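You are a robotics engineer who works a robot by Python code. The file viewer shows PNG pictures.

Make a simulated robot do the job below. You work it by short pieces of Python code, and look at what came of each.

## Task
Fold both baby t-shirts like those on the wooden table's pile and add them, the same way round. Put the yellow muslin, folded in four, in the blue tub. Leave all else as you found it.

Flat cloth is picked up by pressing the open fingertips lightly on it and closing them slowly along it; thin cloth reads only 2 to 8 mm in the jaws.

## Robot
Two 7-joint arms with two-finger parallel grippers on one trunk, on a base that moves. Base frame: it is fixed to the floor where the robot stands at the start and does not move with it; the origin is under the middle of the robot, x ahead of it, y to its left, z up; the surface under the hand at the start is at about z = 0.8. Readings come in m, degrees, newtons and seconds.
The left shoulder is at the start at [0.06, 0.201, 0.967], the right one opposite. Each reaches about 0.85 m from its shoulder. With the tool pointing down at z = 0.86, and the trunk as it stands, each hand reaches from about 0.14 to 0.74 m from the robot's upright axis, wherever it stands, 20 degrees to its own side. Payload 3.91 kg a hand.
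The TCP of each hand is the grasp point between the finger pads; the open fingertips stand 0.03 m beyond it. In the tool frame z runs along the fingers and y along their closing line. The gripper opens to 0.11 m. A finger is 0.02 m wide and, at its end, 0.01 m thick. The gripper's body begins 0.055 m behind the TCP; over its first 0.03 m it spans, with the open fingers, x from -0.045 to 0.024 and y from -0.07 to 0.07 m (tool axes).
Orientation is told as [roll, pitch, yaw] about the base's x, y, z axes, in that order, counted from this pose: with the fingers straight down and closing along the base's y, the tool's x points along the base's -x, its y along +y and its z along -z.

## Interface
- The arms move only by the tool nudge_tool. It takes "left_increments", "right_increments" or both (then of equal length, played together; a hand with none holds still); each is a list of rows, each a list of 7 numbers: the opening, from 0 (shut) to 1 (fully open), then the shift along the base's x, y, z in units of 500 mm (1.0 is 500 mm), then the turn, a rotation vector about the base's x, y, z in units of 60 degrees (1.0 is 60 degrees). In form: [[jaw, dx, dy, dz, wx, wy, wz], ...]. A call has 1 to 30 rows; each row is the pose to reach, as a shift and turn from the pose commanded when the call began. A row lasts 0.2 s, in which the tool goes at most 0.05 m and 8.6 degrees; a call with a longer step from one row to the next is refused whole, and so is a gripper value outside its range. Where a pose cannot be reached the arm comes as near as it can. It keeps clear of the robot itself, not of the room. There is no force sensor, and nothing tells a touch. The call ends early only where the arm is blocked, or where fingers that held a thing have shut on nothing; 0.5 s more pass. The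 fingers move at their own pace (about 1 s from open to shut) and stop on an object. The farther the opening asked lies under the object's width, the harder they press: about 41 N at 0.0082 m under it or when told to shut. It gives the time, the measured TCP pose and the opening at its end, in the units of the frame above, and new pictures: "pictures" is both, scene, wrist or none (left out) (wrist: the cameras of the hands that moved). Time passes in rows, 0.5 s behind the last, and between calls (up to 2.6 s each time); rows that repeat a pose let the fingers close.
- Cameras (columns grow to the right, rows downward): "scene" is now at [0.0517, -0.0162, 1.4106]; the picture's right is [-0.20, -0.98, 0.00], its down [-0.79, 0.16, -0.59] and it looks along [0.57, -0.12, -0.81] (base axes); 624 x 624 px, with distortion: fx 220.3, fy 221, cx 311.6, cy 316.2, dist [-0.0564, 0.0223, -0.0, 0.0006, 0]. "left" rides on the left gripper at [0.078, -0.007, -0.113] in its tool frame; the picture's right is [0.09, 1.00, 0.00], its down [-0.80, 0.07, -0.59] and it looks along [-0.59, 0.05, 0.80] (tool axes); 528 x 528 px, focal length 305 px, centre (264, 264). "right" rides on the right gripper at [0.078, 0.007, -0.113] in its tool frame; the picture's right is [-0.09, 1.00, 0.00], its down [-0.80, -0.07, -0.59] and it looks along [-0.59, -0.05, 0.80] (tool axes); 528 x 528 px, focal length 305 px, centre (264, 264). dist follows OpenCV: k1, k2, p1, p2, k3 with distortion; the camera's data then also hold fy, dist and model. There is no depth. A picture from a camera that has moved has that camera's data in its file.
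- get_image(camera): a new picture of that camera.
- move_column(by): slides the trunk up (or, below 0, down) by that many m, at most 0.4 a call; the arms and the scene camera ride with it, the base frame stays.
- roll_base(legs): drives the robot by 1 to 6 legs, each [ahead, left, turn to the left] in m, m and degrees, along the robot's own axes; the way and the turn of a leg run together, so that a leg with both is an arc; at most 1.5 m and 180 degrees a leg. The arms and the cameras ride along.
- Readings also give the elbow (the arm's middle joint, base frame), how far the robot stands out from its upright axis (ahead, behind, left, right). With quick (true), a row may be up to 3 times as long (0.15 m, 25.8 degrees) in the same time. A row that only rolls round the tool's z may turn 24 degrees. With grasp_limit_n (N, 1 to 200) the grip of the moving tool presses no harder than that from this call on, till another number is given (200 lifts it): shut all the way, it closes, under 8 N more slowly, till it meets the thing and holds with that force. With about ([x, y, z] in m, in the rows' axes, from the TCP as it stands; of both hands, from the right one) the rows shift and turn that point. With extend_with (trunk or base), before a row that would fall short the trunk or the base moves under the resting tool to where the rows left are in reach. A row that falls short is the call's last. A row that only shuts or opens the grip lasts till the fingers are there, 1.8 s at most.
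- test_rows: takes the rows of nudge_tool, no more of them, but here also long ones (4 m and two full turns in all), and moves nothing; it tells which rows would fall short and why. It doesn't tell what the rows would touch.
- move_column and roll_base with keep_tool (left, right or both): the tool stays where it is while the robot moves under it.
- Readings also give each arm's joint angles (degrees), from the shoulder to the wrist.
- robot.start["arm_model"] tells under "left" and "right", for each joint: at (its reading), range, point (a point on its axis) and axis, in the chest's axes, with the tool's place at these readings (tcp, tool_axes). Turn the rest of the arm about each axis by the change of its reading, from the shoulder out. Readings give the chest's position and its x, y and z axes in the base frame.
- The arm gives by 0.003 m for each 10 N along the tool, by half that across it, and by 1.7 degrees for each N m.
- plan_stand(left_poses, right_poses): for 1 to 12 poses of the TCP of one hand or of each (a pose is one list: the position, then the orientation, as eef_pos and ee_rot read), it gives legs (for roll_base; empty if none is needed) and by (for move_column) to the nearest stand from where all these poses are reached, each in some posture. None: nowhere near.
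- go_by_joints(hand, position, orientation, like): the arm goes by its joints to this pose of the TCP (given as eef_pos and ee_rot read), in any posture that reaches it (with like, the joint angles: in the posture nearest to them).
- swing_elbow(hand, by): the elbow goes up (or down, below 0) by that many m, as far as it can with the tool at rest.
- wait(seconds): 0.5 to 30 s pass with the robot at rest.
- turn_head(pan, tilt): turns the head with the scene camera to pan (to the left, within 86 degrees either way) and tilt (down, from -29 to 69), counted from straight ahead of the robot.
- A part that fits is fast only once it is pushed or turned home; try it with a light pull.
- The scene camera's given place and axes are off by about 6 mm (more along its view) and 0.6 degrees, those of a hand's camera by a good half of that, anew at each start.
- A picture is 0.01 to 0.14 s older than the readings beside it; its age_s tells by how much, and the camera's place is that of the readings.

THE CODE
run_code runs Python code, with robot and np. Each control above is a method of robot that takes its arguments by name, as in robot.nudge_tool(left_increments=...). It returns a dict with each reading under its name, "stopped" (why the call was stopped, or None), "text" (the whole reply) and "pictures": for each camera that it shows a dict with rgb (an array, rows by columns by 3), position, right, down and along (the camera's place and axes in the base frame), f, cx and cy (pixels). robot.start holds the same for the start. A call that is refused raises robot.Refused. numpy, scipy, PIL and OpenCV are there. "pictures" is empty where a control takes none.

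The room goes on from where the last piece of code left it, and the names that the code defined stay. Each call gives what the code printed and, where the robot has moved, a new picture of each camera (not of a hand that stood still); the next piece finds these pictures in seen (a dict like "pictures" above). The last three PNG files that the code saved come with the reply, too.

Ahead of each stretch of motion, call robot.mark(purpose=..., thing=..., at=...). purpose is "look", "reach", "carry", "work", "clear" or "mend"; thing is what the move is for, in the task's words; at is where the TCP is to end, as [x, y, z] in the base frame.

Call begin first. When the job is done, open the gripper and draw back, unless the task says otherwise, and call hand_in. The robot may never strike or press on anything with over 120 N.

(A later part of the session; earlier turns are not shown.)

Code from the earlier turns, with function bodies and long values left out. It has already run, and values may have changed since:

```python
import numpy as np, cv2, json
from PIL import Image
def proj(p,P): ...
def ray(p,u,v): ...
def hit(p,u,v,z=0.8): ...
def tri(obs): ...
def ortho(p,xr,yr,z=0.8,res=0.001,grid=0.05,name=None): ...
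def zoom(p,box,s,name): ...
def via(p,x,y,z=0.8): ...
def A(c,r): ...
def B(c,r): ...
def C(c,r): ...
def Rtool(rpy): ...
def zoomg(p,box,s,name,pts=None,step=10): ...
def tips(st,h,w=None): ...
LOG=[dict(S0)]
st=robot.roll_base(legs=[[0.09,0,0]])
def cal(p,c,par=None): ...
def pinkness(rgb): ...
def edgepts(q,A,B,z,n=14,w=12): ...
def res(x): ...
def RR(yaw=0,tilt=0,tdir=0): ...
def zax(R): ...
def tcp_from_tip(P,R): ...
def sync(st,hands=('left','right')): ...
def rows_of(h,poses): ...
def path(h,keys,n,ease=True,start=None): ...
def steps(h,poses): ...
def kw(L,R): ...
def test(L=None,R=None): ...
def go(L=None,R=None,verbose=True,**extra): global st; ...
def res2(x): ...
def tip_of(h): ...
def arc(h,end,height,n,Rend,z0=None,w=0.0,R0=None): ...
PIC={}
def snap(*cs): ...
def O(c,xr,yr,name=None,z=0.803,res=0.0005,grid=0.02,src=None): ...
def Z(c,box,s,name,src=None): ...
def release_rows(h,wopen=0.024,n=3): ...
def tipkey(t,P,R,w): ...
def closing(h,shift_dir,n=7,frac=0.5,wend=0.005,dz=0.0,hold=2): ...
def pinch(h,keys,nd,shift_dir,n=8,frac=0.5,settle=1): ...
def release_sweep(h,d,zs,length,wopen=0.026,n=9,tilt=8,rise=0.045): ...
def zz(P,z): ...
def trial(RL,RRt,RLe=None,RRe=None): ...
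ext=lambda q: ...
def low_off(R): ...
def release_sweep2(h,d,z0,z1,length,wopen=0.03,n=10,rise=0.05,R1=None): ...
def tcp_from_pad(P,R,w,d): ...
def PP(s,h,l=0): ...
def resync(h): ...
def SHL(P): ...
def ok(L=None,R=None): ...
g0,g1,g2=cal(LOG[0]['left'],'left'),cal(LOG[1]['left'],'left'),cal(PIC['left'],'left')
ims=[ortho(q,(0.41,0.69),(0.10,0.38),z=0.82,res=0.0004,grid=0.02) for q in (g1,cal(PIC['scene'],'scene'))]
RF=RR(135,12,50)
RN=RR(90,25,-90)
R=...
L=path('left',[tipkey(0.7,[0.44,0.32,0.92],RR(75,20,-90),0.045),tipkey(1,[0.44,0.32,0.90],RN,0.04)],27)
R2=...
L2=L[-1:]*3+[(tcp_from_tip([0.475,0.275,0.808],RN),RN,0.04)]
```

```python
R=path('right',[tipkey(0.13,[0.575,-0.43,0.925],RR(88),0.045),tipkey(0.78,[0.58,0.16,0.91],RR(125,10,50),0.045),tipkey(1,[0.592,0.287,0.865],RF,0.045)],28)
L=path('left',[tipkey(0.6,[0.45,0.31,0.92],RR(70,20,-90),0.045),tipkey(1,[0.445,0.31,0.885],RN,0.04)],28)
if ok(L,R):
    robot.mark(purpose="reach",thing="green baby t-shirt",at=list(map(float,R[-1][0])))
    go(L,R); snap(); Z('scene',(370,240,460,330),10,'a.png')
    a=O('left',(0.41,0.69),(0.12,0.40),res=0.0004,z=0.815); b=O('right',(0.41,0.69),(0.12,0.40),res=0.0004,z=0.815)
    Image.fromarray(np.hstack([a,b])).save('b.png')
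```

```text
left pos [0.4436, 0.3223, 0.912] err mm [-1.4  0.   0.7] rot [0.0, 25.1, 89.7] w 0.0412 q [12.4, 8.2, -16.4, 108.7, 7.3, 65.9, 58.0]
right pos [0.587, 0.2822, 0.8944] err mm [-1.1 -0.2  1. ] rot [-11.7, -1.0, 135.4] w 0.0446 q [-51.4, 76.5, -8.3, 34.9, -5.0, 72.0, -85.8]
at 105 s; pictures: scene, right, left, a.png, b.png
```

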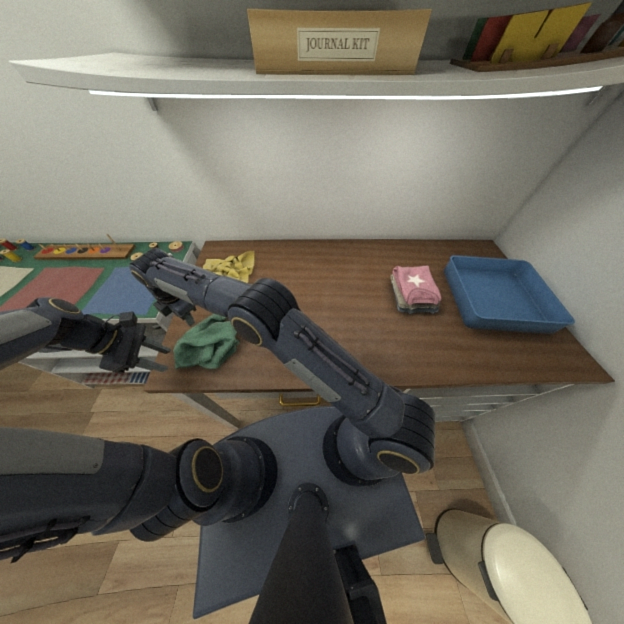

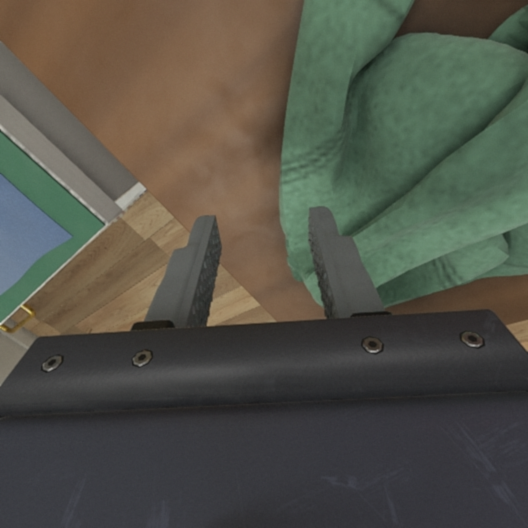

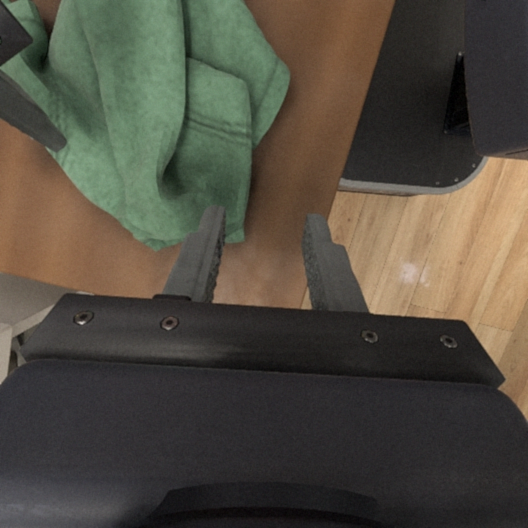

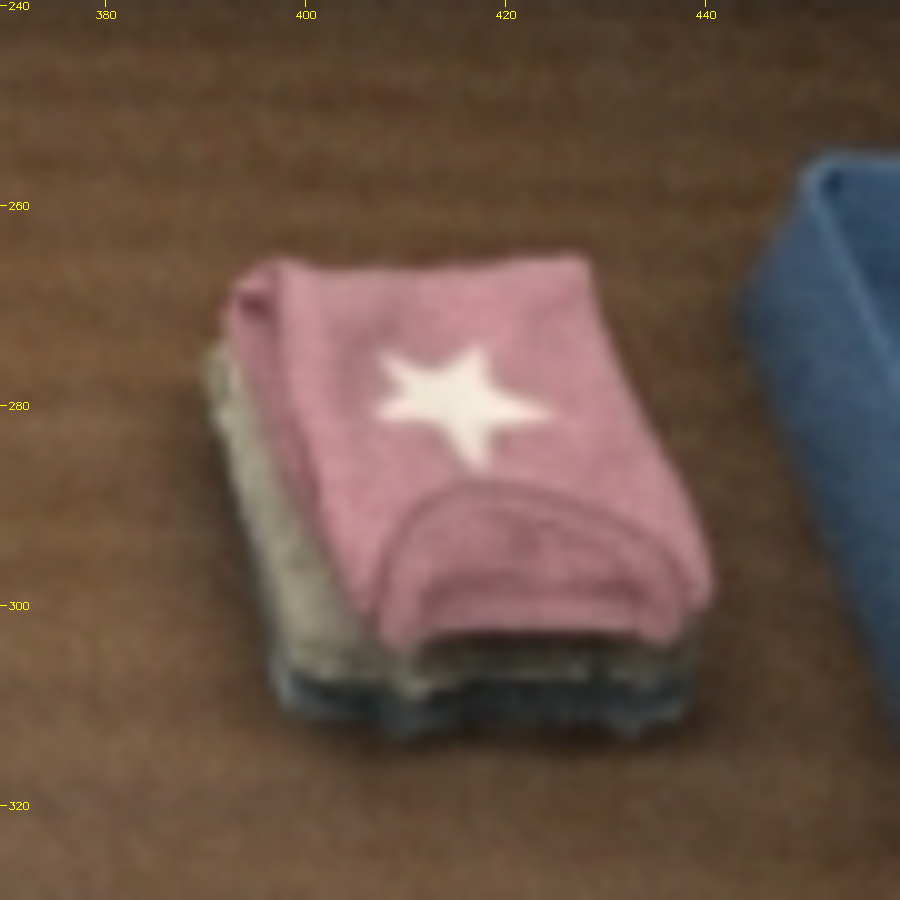

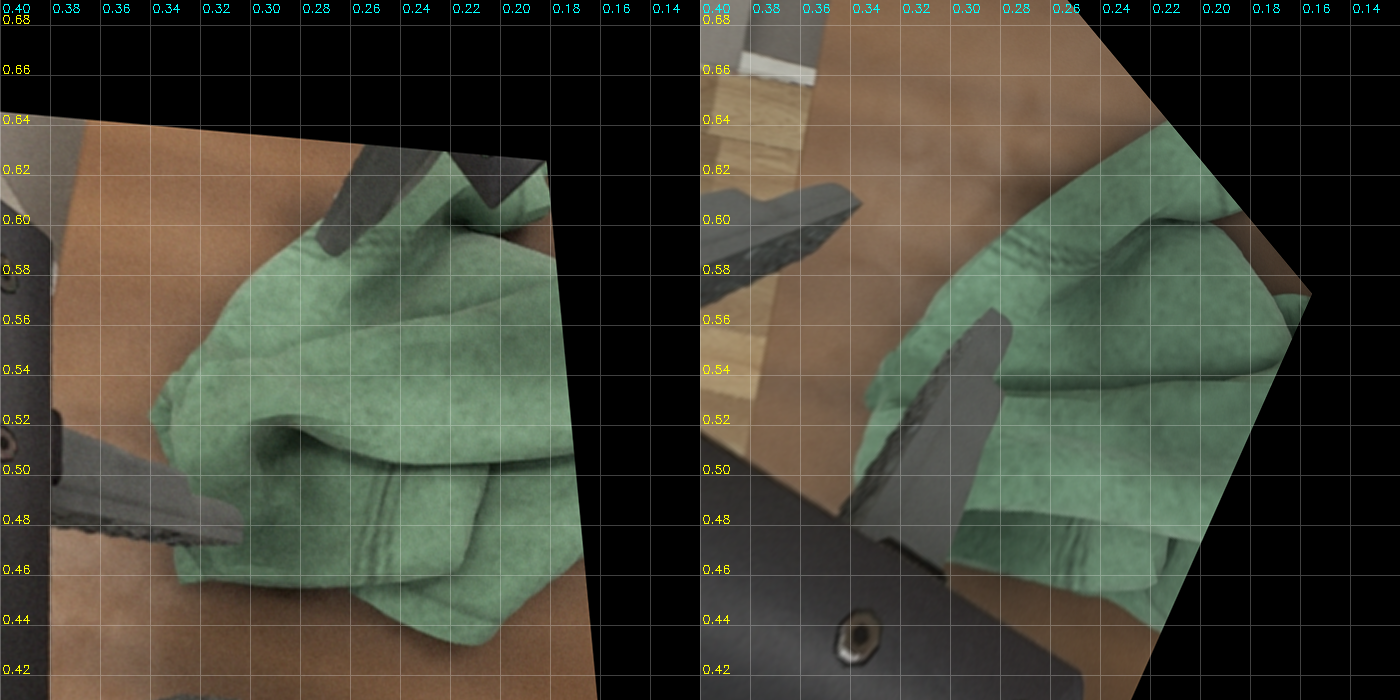

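```python
E=np.array([0.592,0.285,0])
for cd,lean,tl in [(45,0,3),(45,0,6),(32,15,3),(30,20,3),(25,20,0)]:
    n_=np.array([np.cos(np.radians(cd)),np.sin(np.radians(cd)),0])
    Rr=RR(0,tl,cd)*RR(90+cd,lean,cd+90)
    print(cd,lean,tl,robot.test_rows(**kw(None,[(tcp_from_tip(zz(E-0.017*n_,0.84),Rr),Rr,0.04),(tcp_from_tip(zz(E-0.017*n_,0.806),Rr),Rr,0.04)]))['text'][:120])
ql=cal(PIC['left'],'left')
for z in (0.15,0.2,0.25,0.3): print(z,[np.round(hit(ql,a,b,z)[:2],3) for a,b in [(345,183),(440,190),(482,160),(362,100)]])
Z('right',(230,80,528,330),4,'a.png'); Z('left',(110,40,330,270),4.5,'b.png')
```

```text
45 0 3 every row is in reach
45 0 6 every row is in reach
32 15 3 every row is in reach
30 20 3 every row is in reach
25 20 0 every row is in reach
0.15 [array([0.193, 0.224]), array([-0.089,  0.222]), array([-0.195,  0.129]), array([0.175, 0.001])]
0.2 [array([0.208, 0.228]), array([-0.059,  0.226]), array([-0.16 ,  0.138]), array([0.19 , 0.018])]
0.25 [array([0.222, 0.232]), array([-0.029,  0.23 ]), array([-0.124,  0.148]), array([0.205, 0.034])]
0.3 [array([0.236, 0.236]), array([0.001, 0.235]), array([-0.088,  0.157]), array([0.221, 0.051])]
at 105 s; pictures: scene, a.png, b.png
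```

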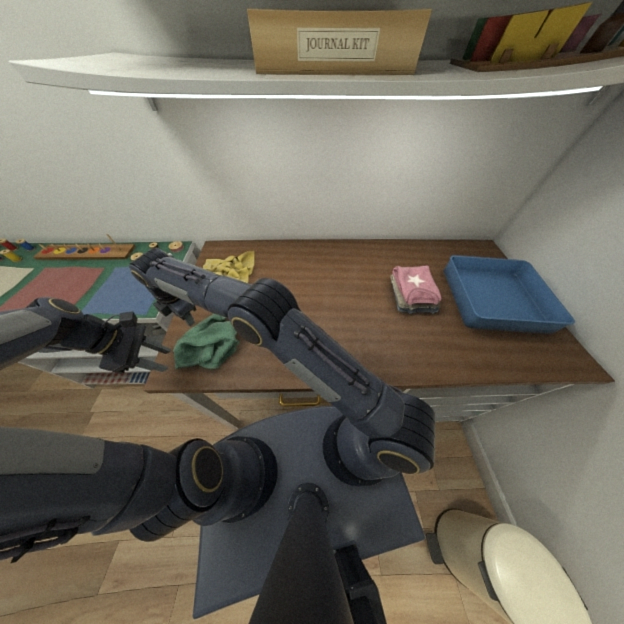

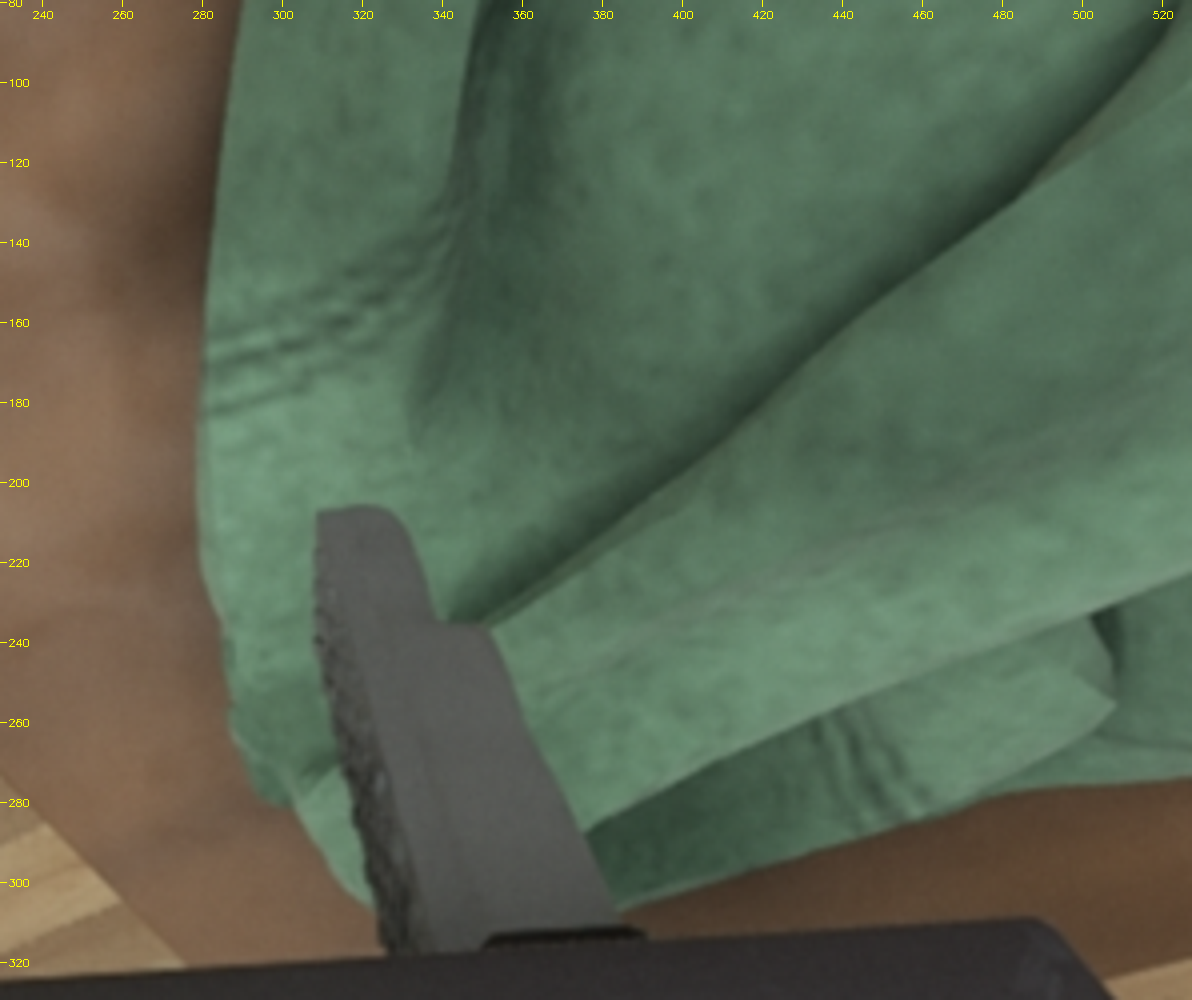

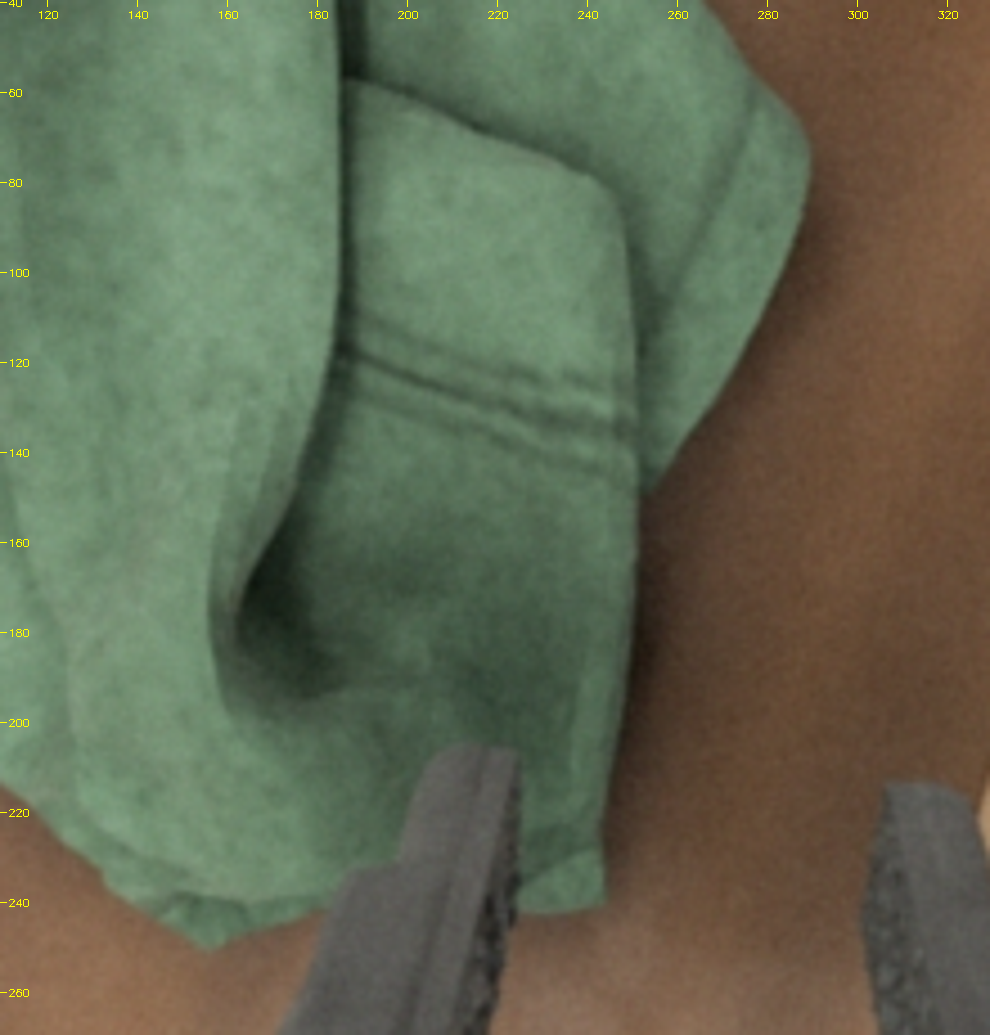

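```python
def hv(a): return np.array([np.cos(np.radians(a)),np.sin(np.radians(a)),0])
n_=hv(42); Rr=RR(132,4,42)
c0=E+0.001*n_-0.015*n_
R=pinch('right',[tipkey(0.55,zz(c0,0.832),Rr,0.04),tipkey(1,zz(c0,0.8065),Rr,0.04)],6,-n_,n=8,frac=0.25,settle=0)
if ok(None,R):
    robot.mark(purpose="reach",thing="green baby t-shirt",at=list(map(float,R[-1][0])))
    go(None,R)
    if st['right_gripper_width']>0.0015:
        R=path('right',[tipkey(1,[0.603,0.258,0.845],RR(102,20,90),0)],7)
        if ok(None,R):
            robot.mark(purpose="work",thing="green baby t-shirt",at=list(map(float,R[-1][0])))
            go(None,R)
    snap(); O('left',(0.41,0.69),(0.12,0.40),'b.png',res=0.0003,z=0.812)
```

```text
right pos [0.5727, 0.2687, 0.8365] err mm [-0.9  0.3  1.1] rot [-3.7, 0.0, 132.1] w 0.0065 q [-50.8, 81.5, -8.7, 34.9, -5.2, 75.0, -82.2]
right pos [0.6022, 0.2483, 0.8739] err mm [-0.8  0.2  1.6] rot [-4.2, -19.5, 103.0] w 0.0063 q [-44.1, 71.1, -8.0, 47.0, 8.6, 62.5, -65.0]
at 116 s; pictures: scene, right, b.png
```

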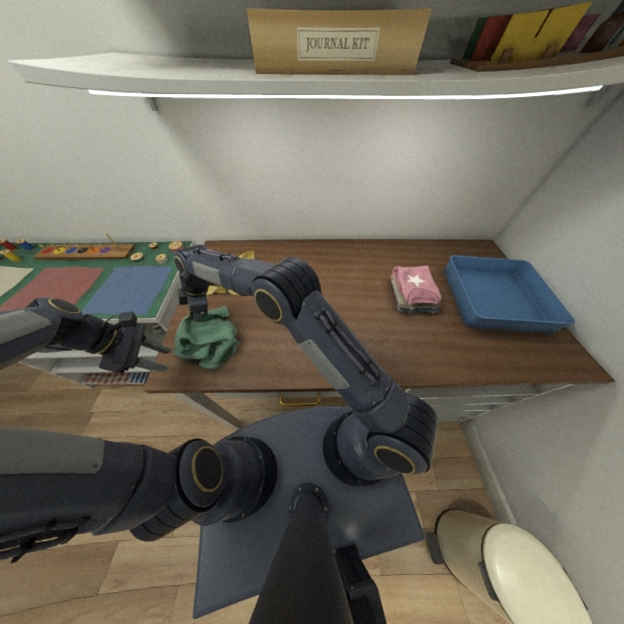

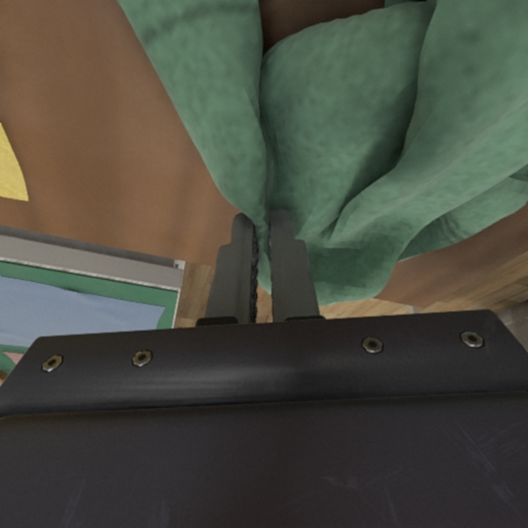

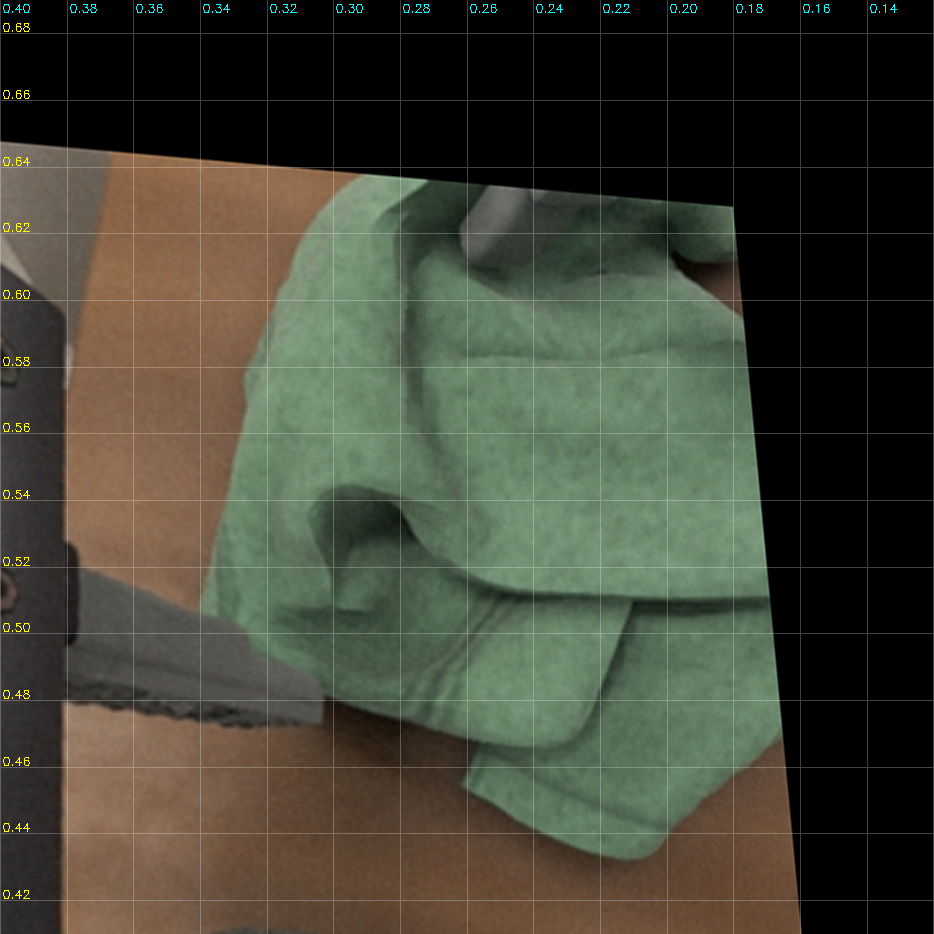

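```python
n_=hv(163); Rl=RR(73,25,-107); E2=np.array([0.479,0.284,0])
c0=E2-0.011*n_-0.004*hv(73)
L=pinch('left',[tipkey(0.6,zz(c0,0.835),Rl,0.036),tipkey(1,zz(c0,0.8085),Rl,0.036)],7,-n_,n=7,frac=0.3,settle=0)
if ok(L,None):
    robot.mark(purpose="reach",thing="green baby t-shirt",at=list(map(float,L[-1][0])))
    go(L,None); snap(); Z('left',(110,60,400,320),3.5,'b.png')
```

```text
left pos [0.4993, 0.2859, 0.8358] err mm [-1.5 -0.1  1. ] rot [-0.2, 25.1, 72.9] w 0.0023 q [11.4, 26.6, -11.7, 102.1, 7.3, 59.9, 47.8]
at 119 s; pictures: scene, left, b.png
```

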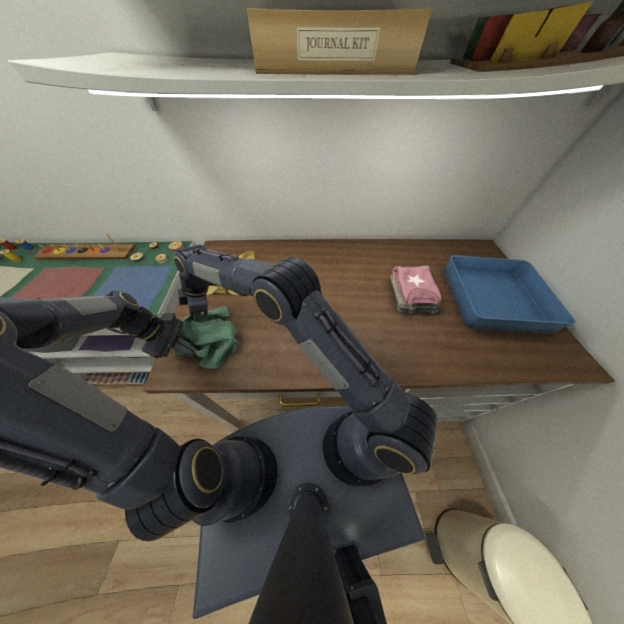

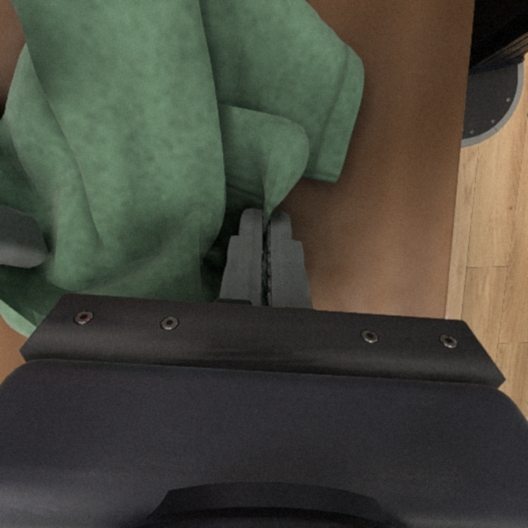

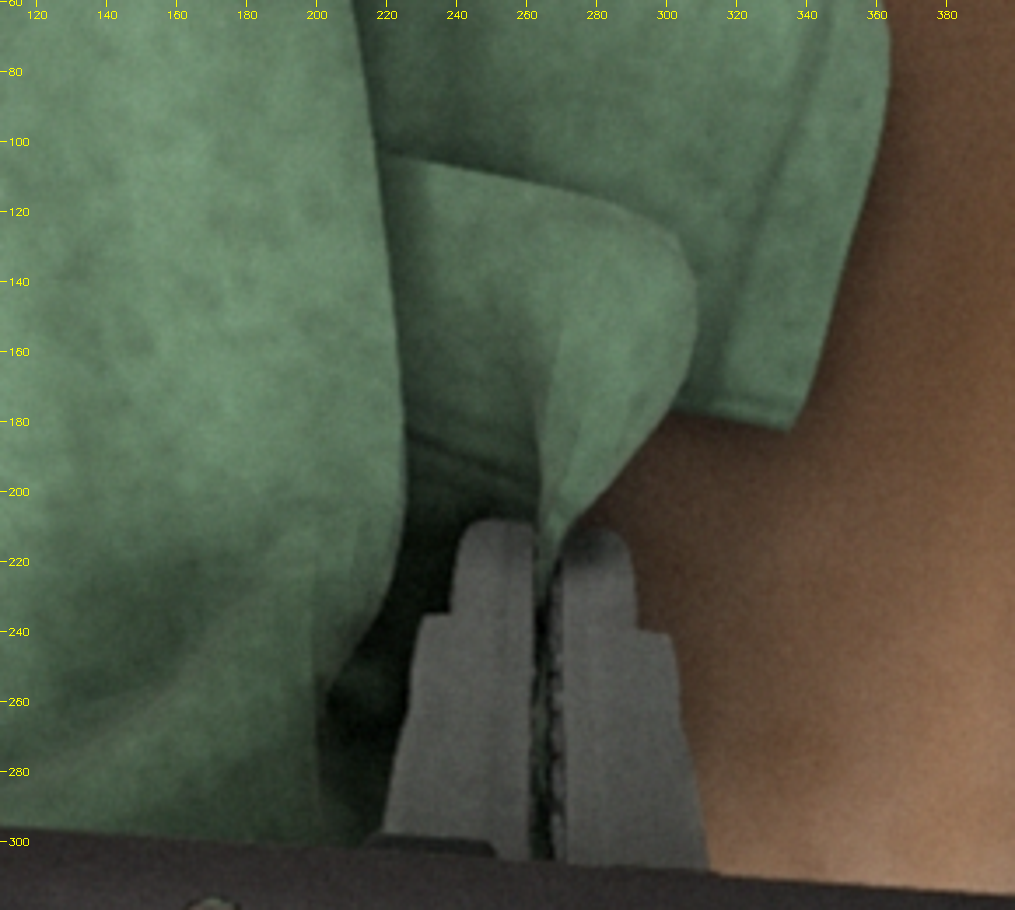

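```python
tn=hv(-10.3); tt=hv(79.7)
def TP(a,b,z): return tn*a+tt*b+[0,0,z]
def pair(c,phi,d,dz=0): return np.array(c)+hv(phi)*d/2+[0,0,dz],np.array(c)-hv(phi)*d/2-[0,0,dz]
k=[(0.2,[0.545,0.25,0.91],158,0.145,RR(45,22,-105),RR(98,18,75)),
   (0.45,[0.535,0.18,1.03],130,0.17,RR(-2,18,-70),RR(92,16,45)),
   (0.72,[0.51,0.04,1.12],100,0.18,RR(-54,20,-30),RR(85,22,10)),
   (1.0,TP(0.47,-0.025,1.145),80,0.185,RR(-100,30,-10),RR(80,30,-10))]
L=path('left',[tipkey(t,pair(c,ph,d)[0],a,0) for t,c,ph,d,a,b in k],30)
R=path('right',[tipkey(t,pair(c,ph,d)[1],b,0) for t,c,ph,d,a,b in k],30)
test(L,R)
```

```text
left max step (0.0248, np.float64(8.4))
right max step (0.0314, np.float64(2.07))
every row is in reach
at 119 s; pictures: scene
```

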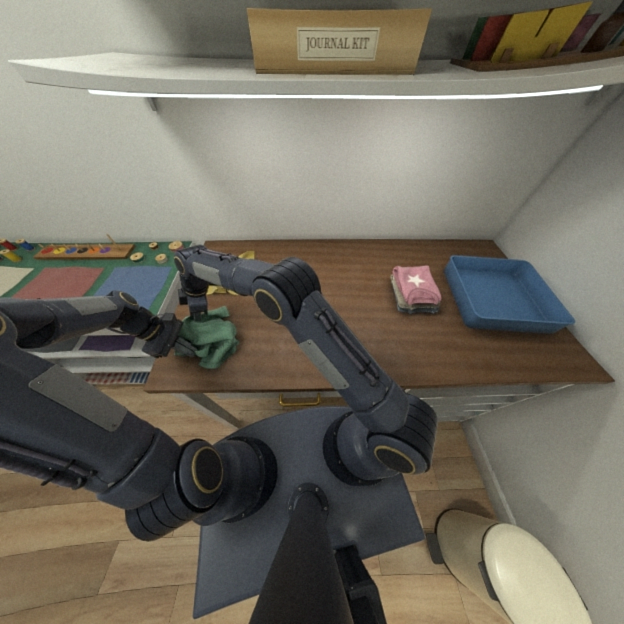

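```python
robot.mark(purpose="carry",thing="green baby t-shirt",at=list(map(float,R[-1][0])))
go(L,R); snap(); Z('scene',(200,170,440,390),4,'a.png'); print(st['left_elbow'],st['right_elbow'],st['chest position'])
```

```text
left pos [0.4589, -0.0153, 1.1706] err mm [-0.8 -0.3  0.5] rot [30.1, -0.1, -100.2] w 0.0023 q [-31.6, 12.9, 31.3, 86.1, -39.6, 82.0, -37.8]
right pos [0.4271, -0.1972, 1.1708] err mm [-0.5  0.   0.7] rot [-29.9, 0.3, 80.3] w 0.0051 q [-69.6, -15.0, -20.8, 99.6, -43.6, 91.5, -38.9]
[0.217, 0.277, 1.29] [0.121, -0.39, 1.246] [0.093, -0.0005, 0.967]
at 127 s; pictures: scene, right, left, a.png
```

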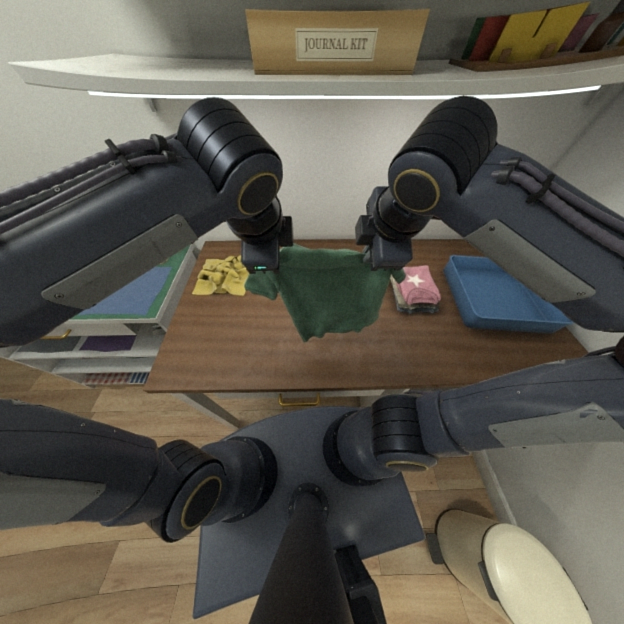

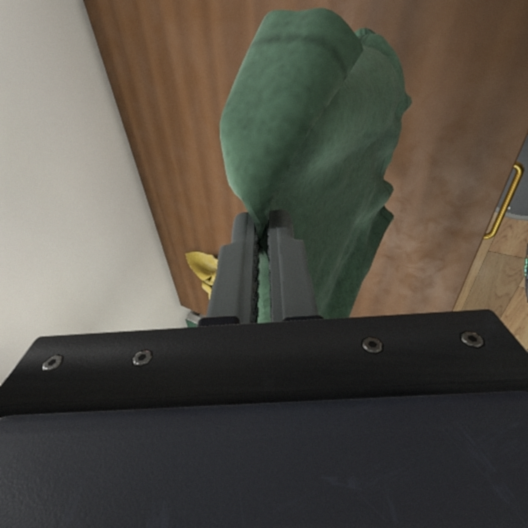

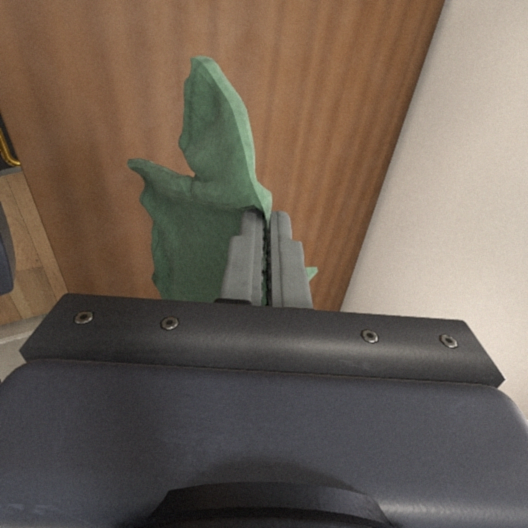

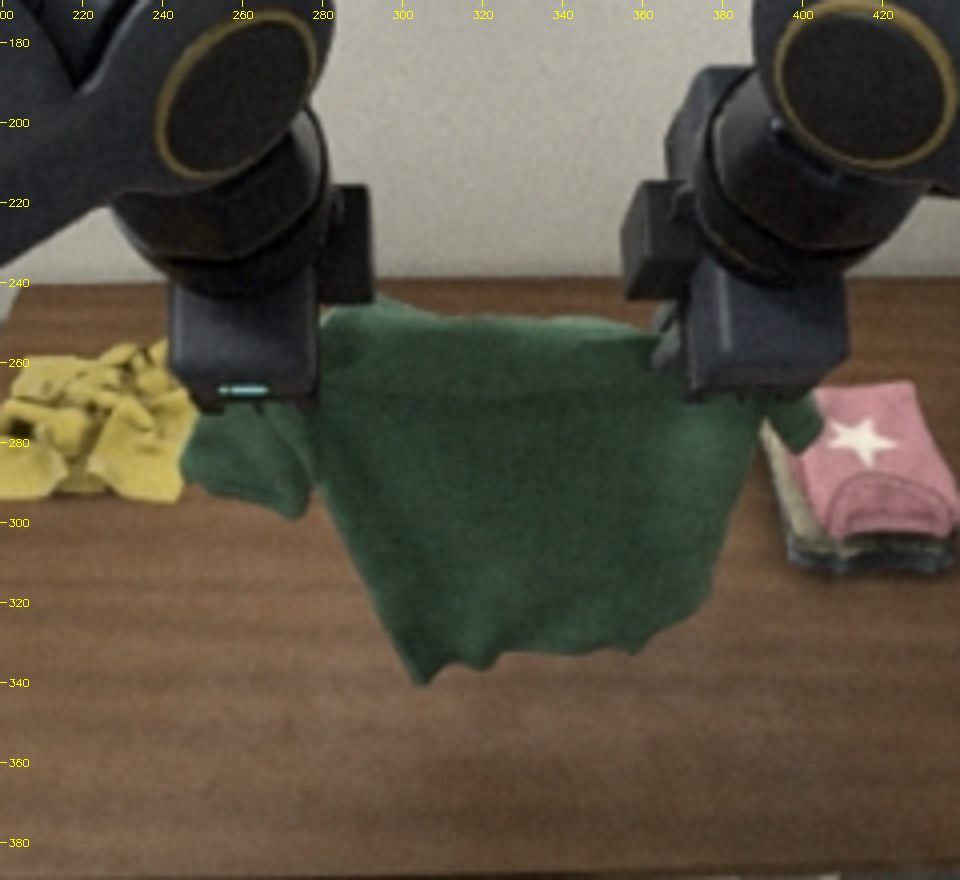

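```python
k=[(0.18,0.415,1.128,0.185,22),(0.3,0.425,1.098,0.185,22),(0.5,0.515,1.015,0.186,22),(0.72,0.625,0.915,0.187,18),(0.9,0.705,0.845,0.188,13),(1.0,0.735,0.815,0.188,10)]
L=path('left',[tipkey(t,TP(a,-0.025+d/2,z),RR(-100,tl,-10),0) for t,a,z,d,tl in k],22)
R=path('right',[tipkey(t,TP(a,-0.025-d/2,z),RR(80,tl,-10),0) for t,a,z,d,tl in k],22)
def OT(c,ar,br,name=None,z=0.804,res=0.0006,grid=0.05,src=None):
    """top-down view in the table's axes (a away from me, b to the left)"""
    q=dict(cal((src or PIC)[c],c)); M=np.array([tn,tt,[0,0,1]])
    for kk in('position','right','down','along'): q[kk]=M@q[kk]
    return ortho(q,ar,br,z=z,res=res,grid=grid,name=name)
if ok(L,R):
    robot.mark(purpose="work",thing="green baby t-shirt",at=list(map(float,R[-1][0])))
    go(L,R); snap(); OT('scene',(0.33,0.88),(-0.32,0.28),'a.png')
```

```text
left pos [0.7293, -0.0622, 0.8442] err mm [-1.2  0.5  0.6] rot [10.1, -0.2, -100.0] w 0.0023 q [-18.8, 71.1, 21.2, 44.4, -43.5, 70.5, -59.0]
right pos [0.6956, -0.2473, 0.8439] err mm [-1.3  0.3  0.3] rot [-9.9, -0.2, 80.4] w 0.0049 q [-17.1, 47.7, -31.4, 75.5, 2.7, 49.6, -86.7]
at 132 s; pictures: scene, right, left, a.png
```

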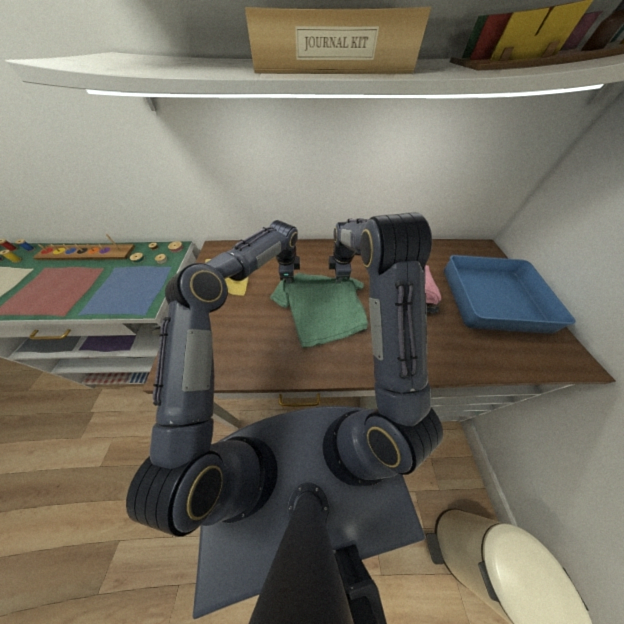

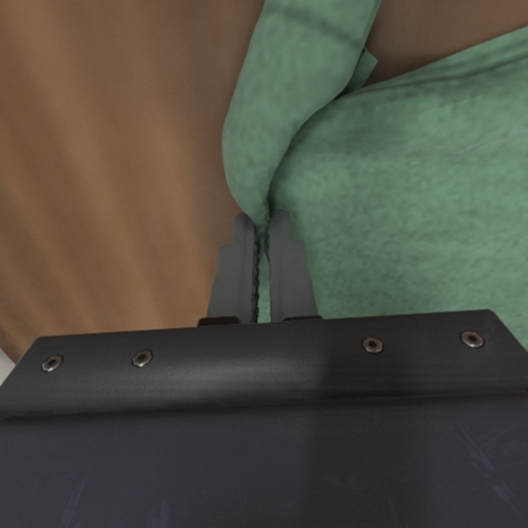

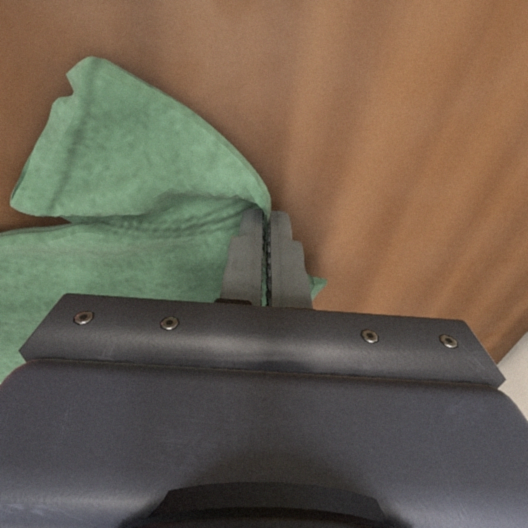

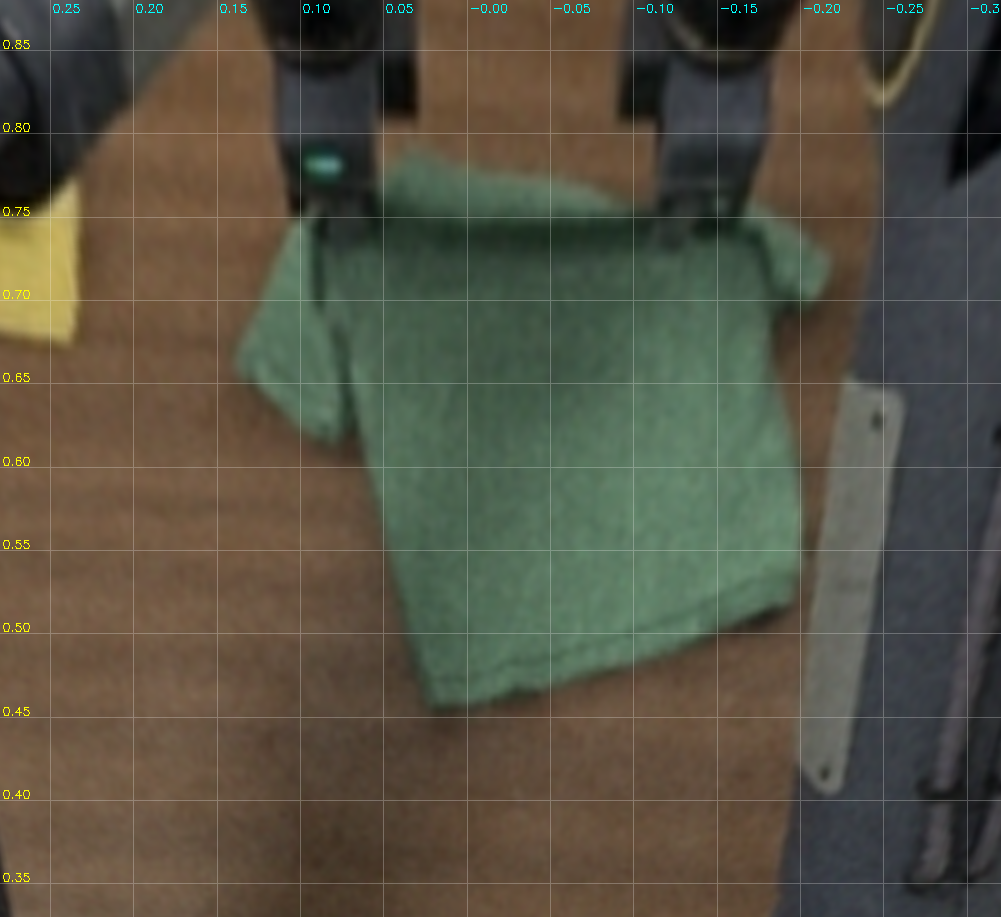

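```python
L=release_sweep2('left',tn,0.8095,0.8085,0.022,wopen=0.024,n=6,rise=0.04); R=release_sweep2('right',tn,0.811,0.810,0.04,wopen=0.028,n=6,rise=0.04)
L+=path('left',[tipkey(1,TP(0.64,0.13,0.93),RR(-100,0,0),0.04)],7,start=L[-1])
R+=path('right',[tipkey(1,TP(0.64,-0.22,0.93),RR(80,0,0),0.04)],7,start=R[-1])
if ok(L,R):
    robot.mark(purpose="clear",thing="green baby t-shirt",at=list(map(float,R[-1][0])))
    go(L,R); snap(); OT('scene',(0.33,0.88),(-0.32,0.28),'a.png')
    a=OT('left',(0.42,0.86),(-0.1,0.22),res=0.0005,grid=0.02); b=OT('right',(0.42,0.86),(-0.3,0.02),res=0.0005,grid=0.02)
    Image.fromarray(np.hstack([a,b])).save('b.png')
```

```text
left pos [0.652, 0.0134, 0.96] err mm [-0.9 -0.1  1. ] rot [0.1, -0.1, -100.0] w 0.0405 q [-13.8, 51.6, 26.3, 58.6, -37.1, 86.3, -60.3]
right pos [0.5894, -0.3309, 0.9597] err mm [-0.9 -0.   0.7] rot [0.0, -0.3, 80.5] w 0.0401 q [-17.2, 27.2, -35.6, 80.6, -3.9, 71.5, -94.1]
at 136 s; pictures: scene, right, left, a.png, b.png
```

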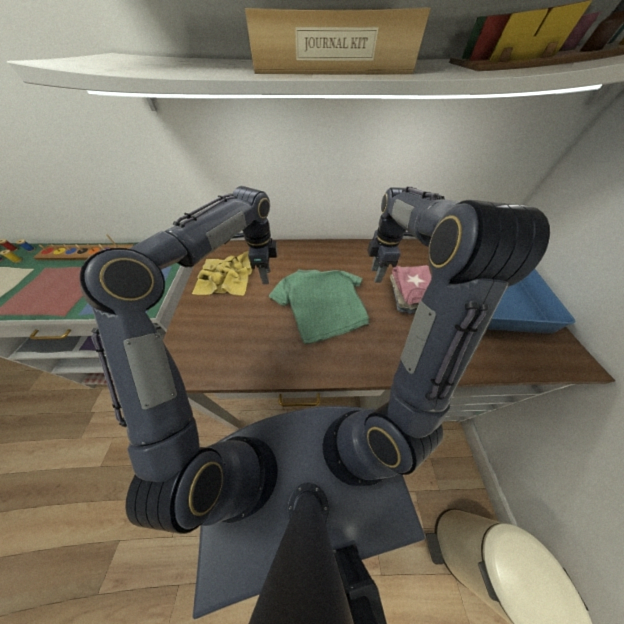

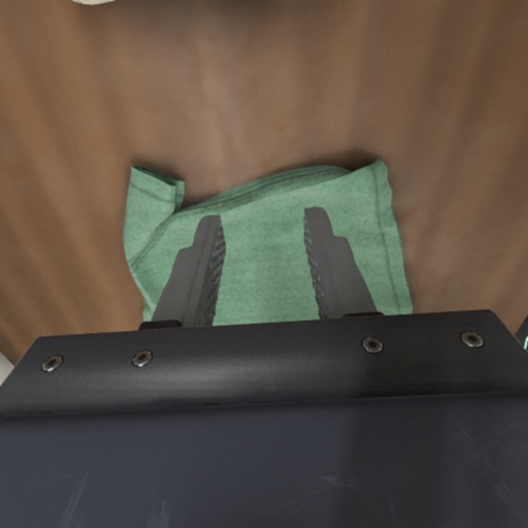

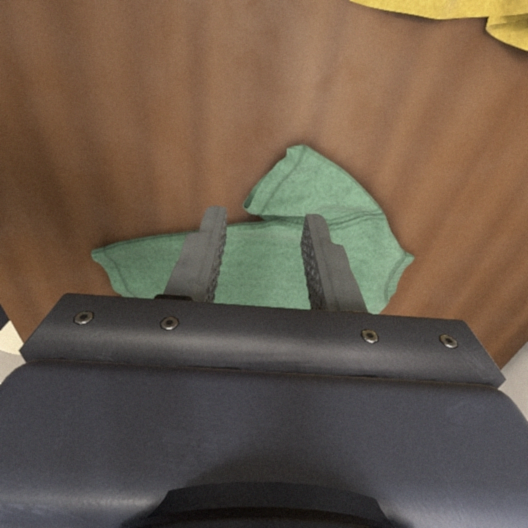

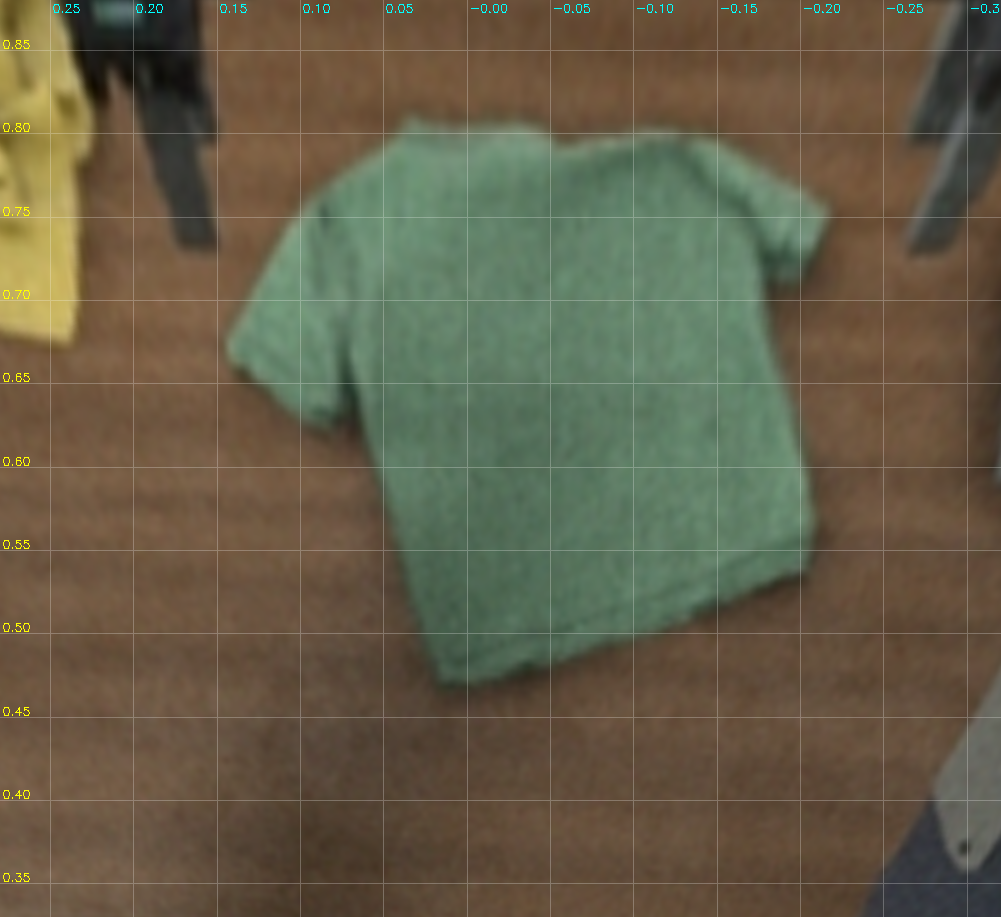

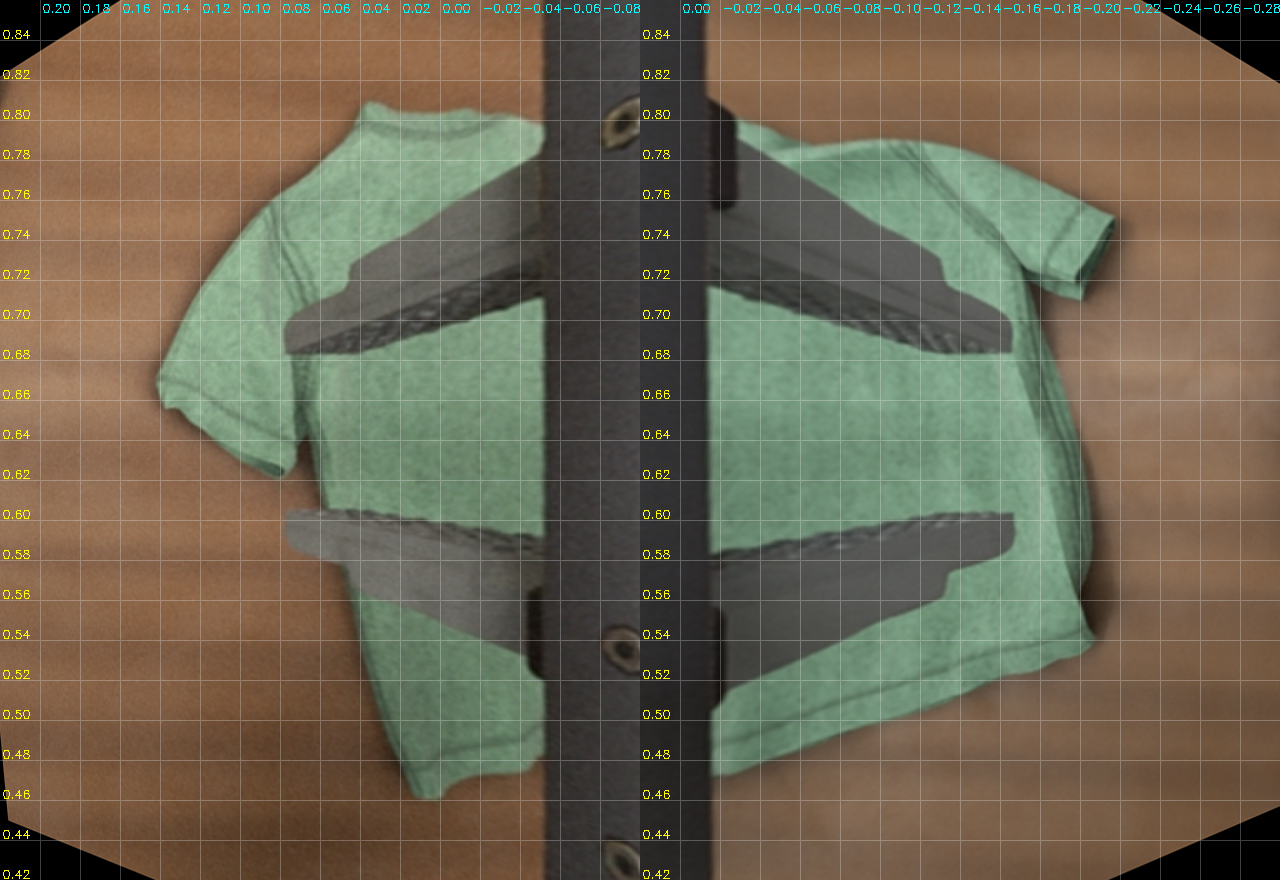

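```python
Z('right',(110,140,420,330),4.5,'a.png'); Z('left',(80,130,430,320),4,'b.png'); Z('scene',(260,255,385,350),9,'c.png')
```

```text
at 136 s; pictures: a.png, b.png, c.png
```

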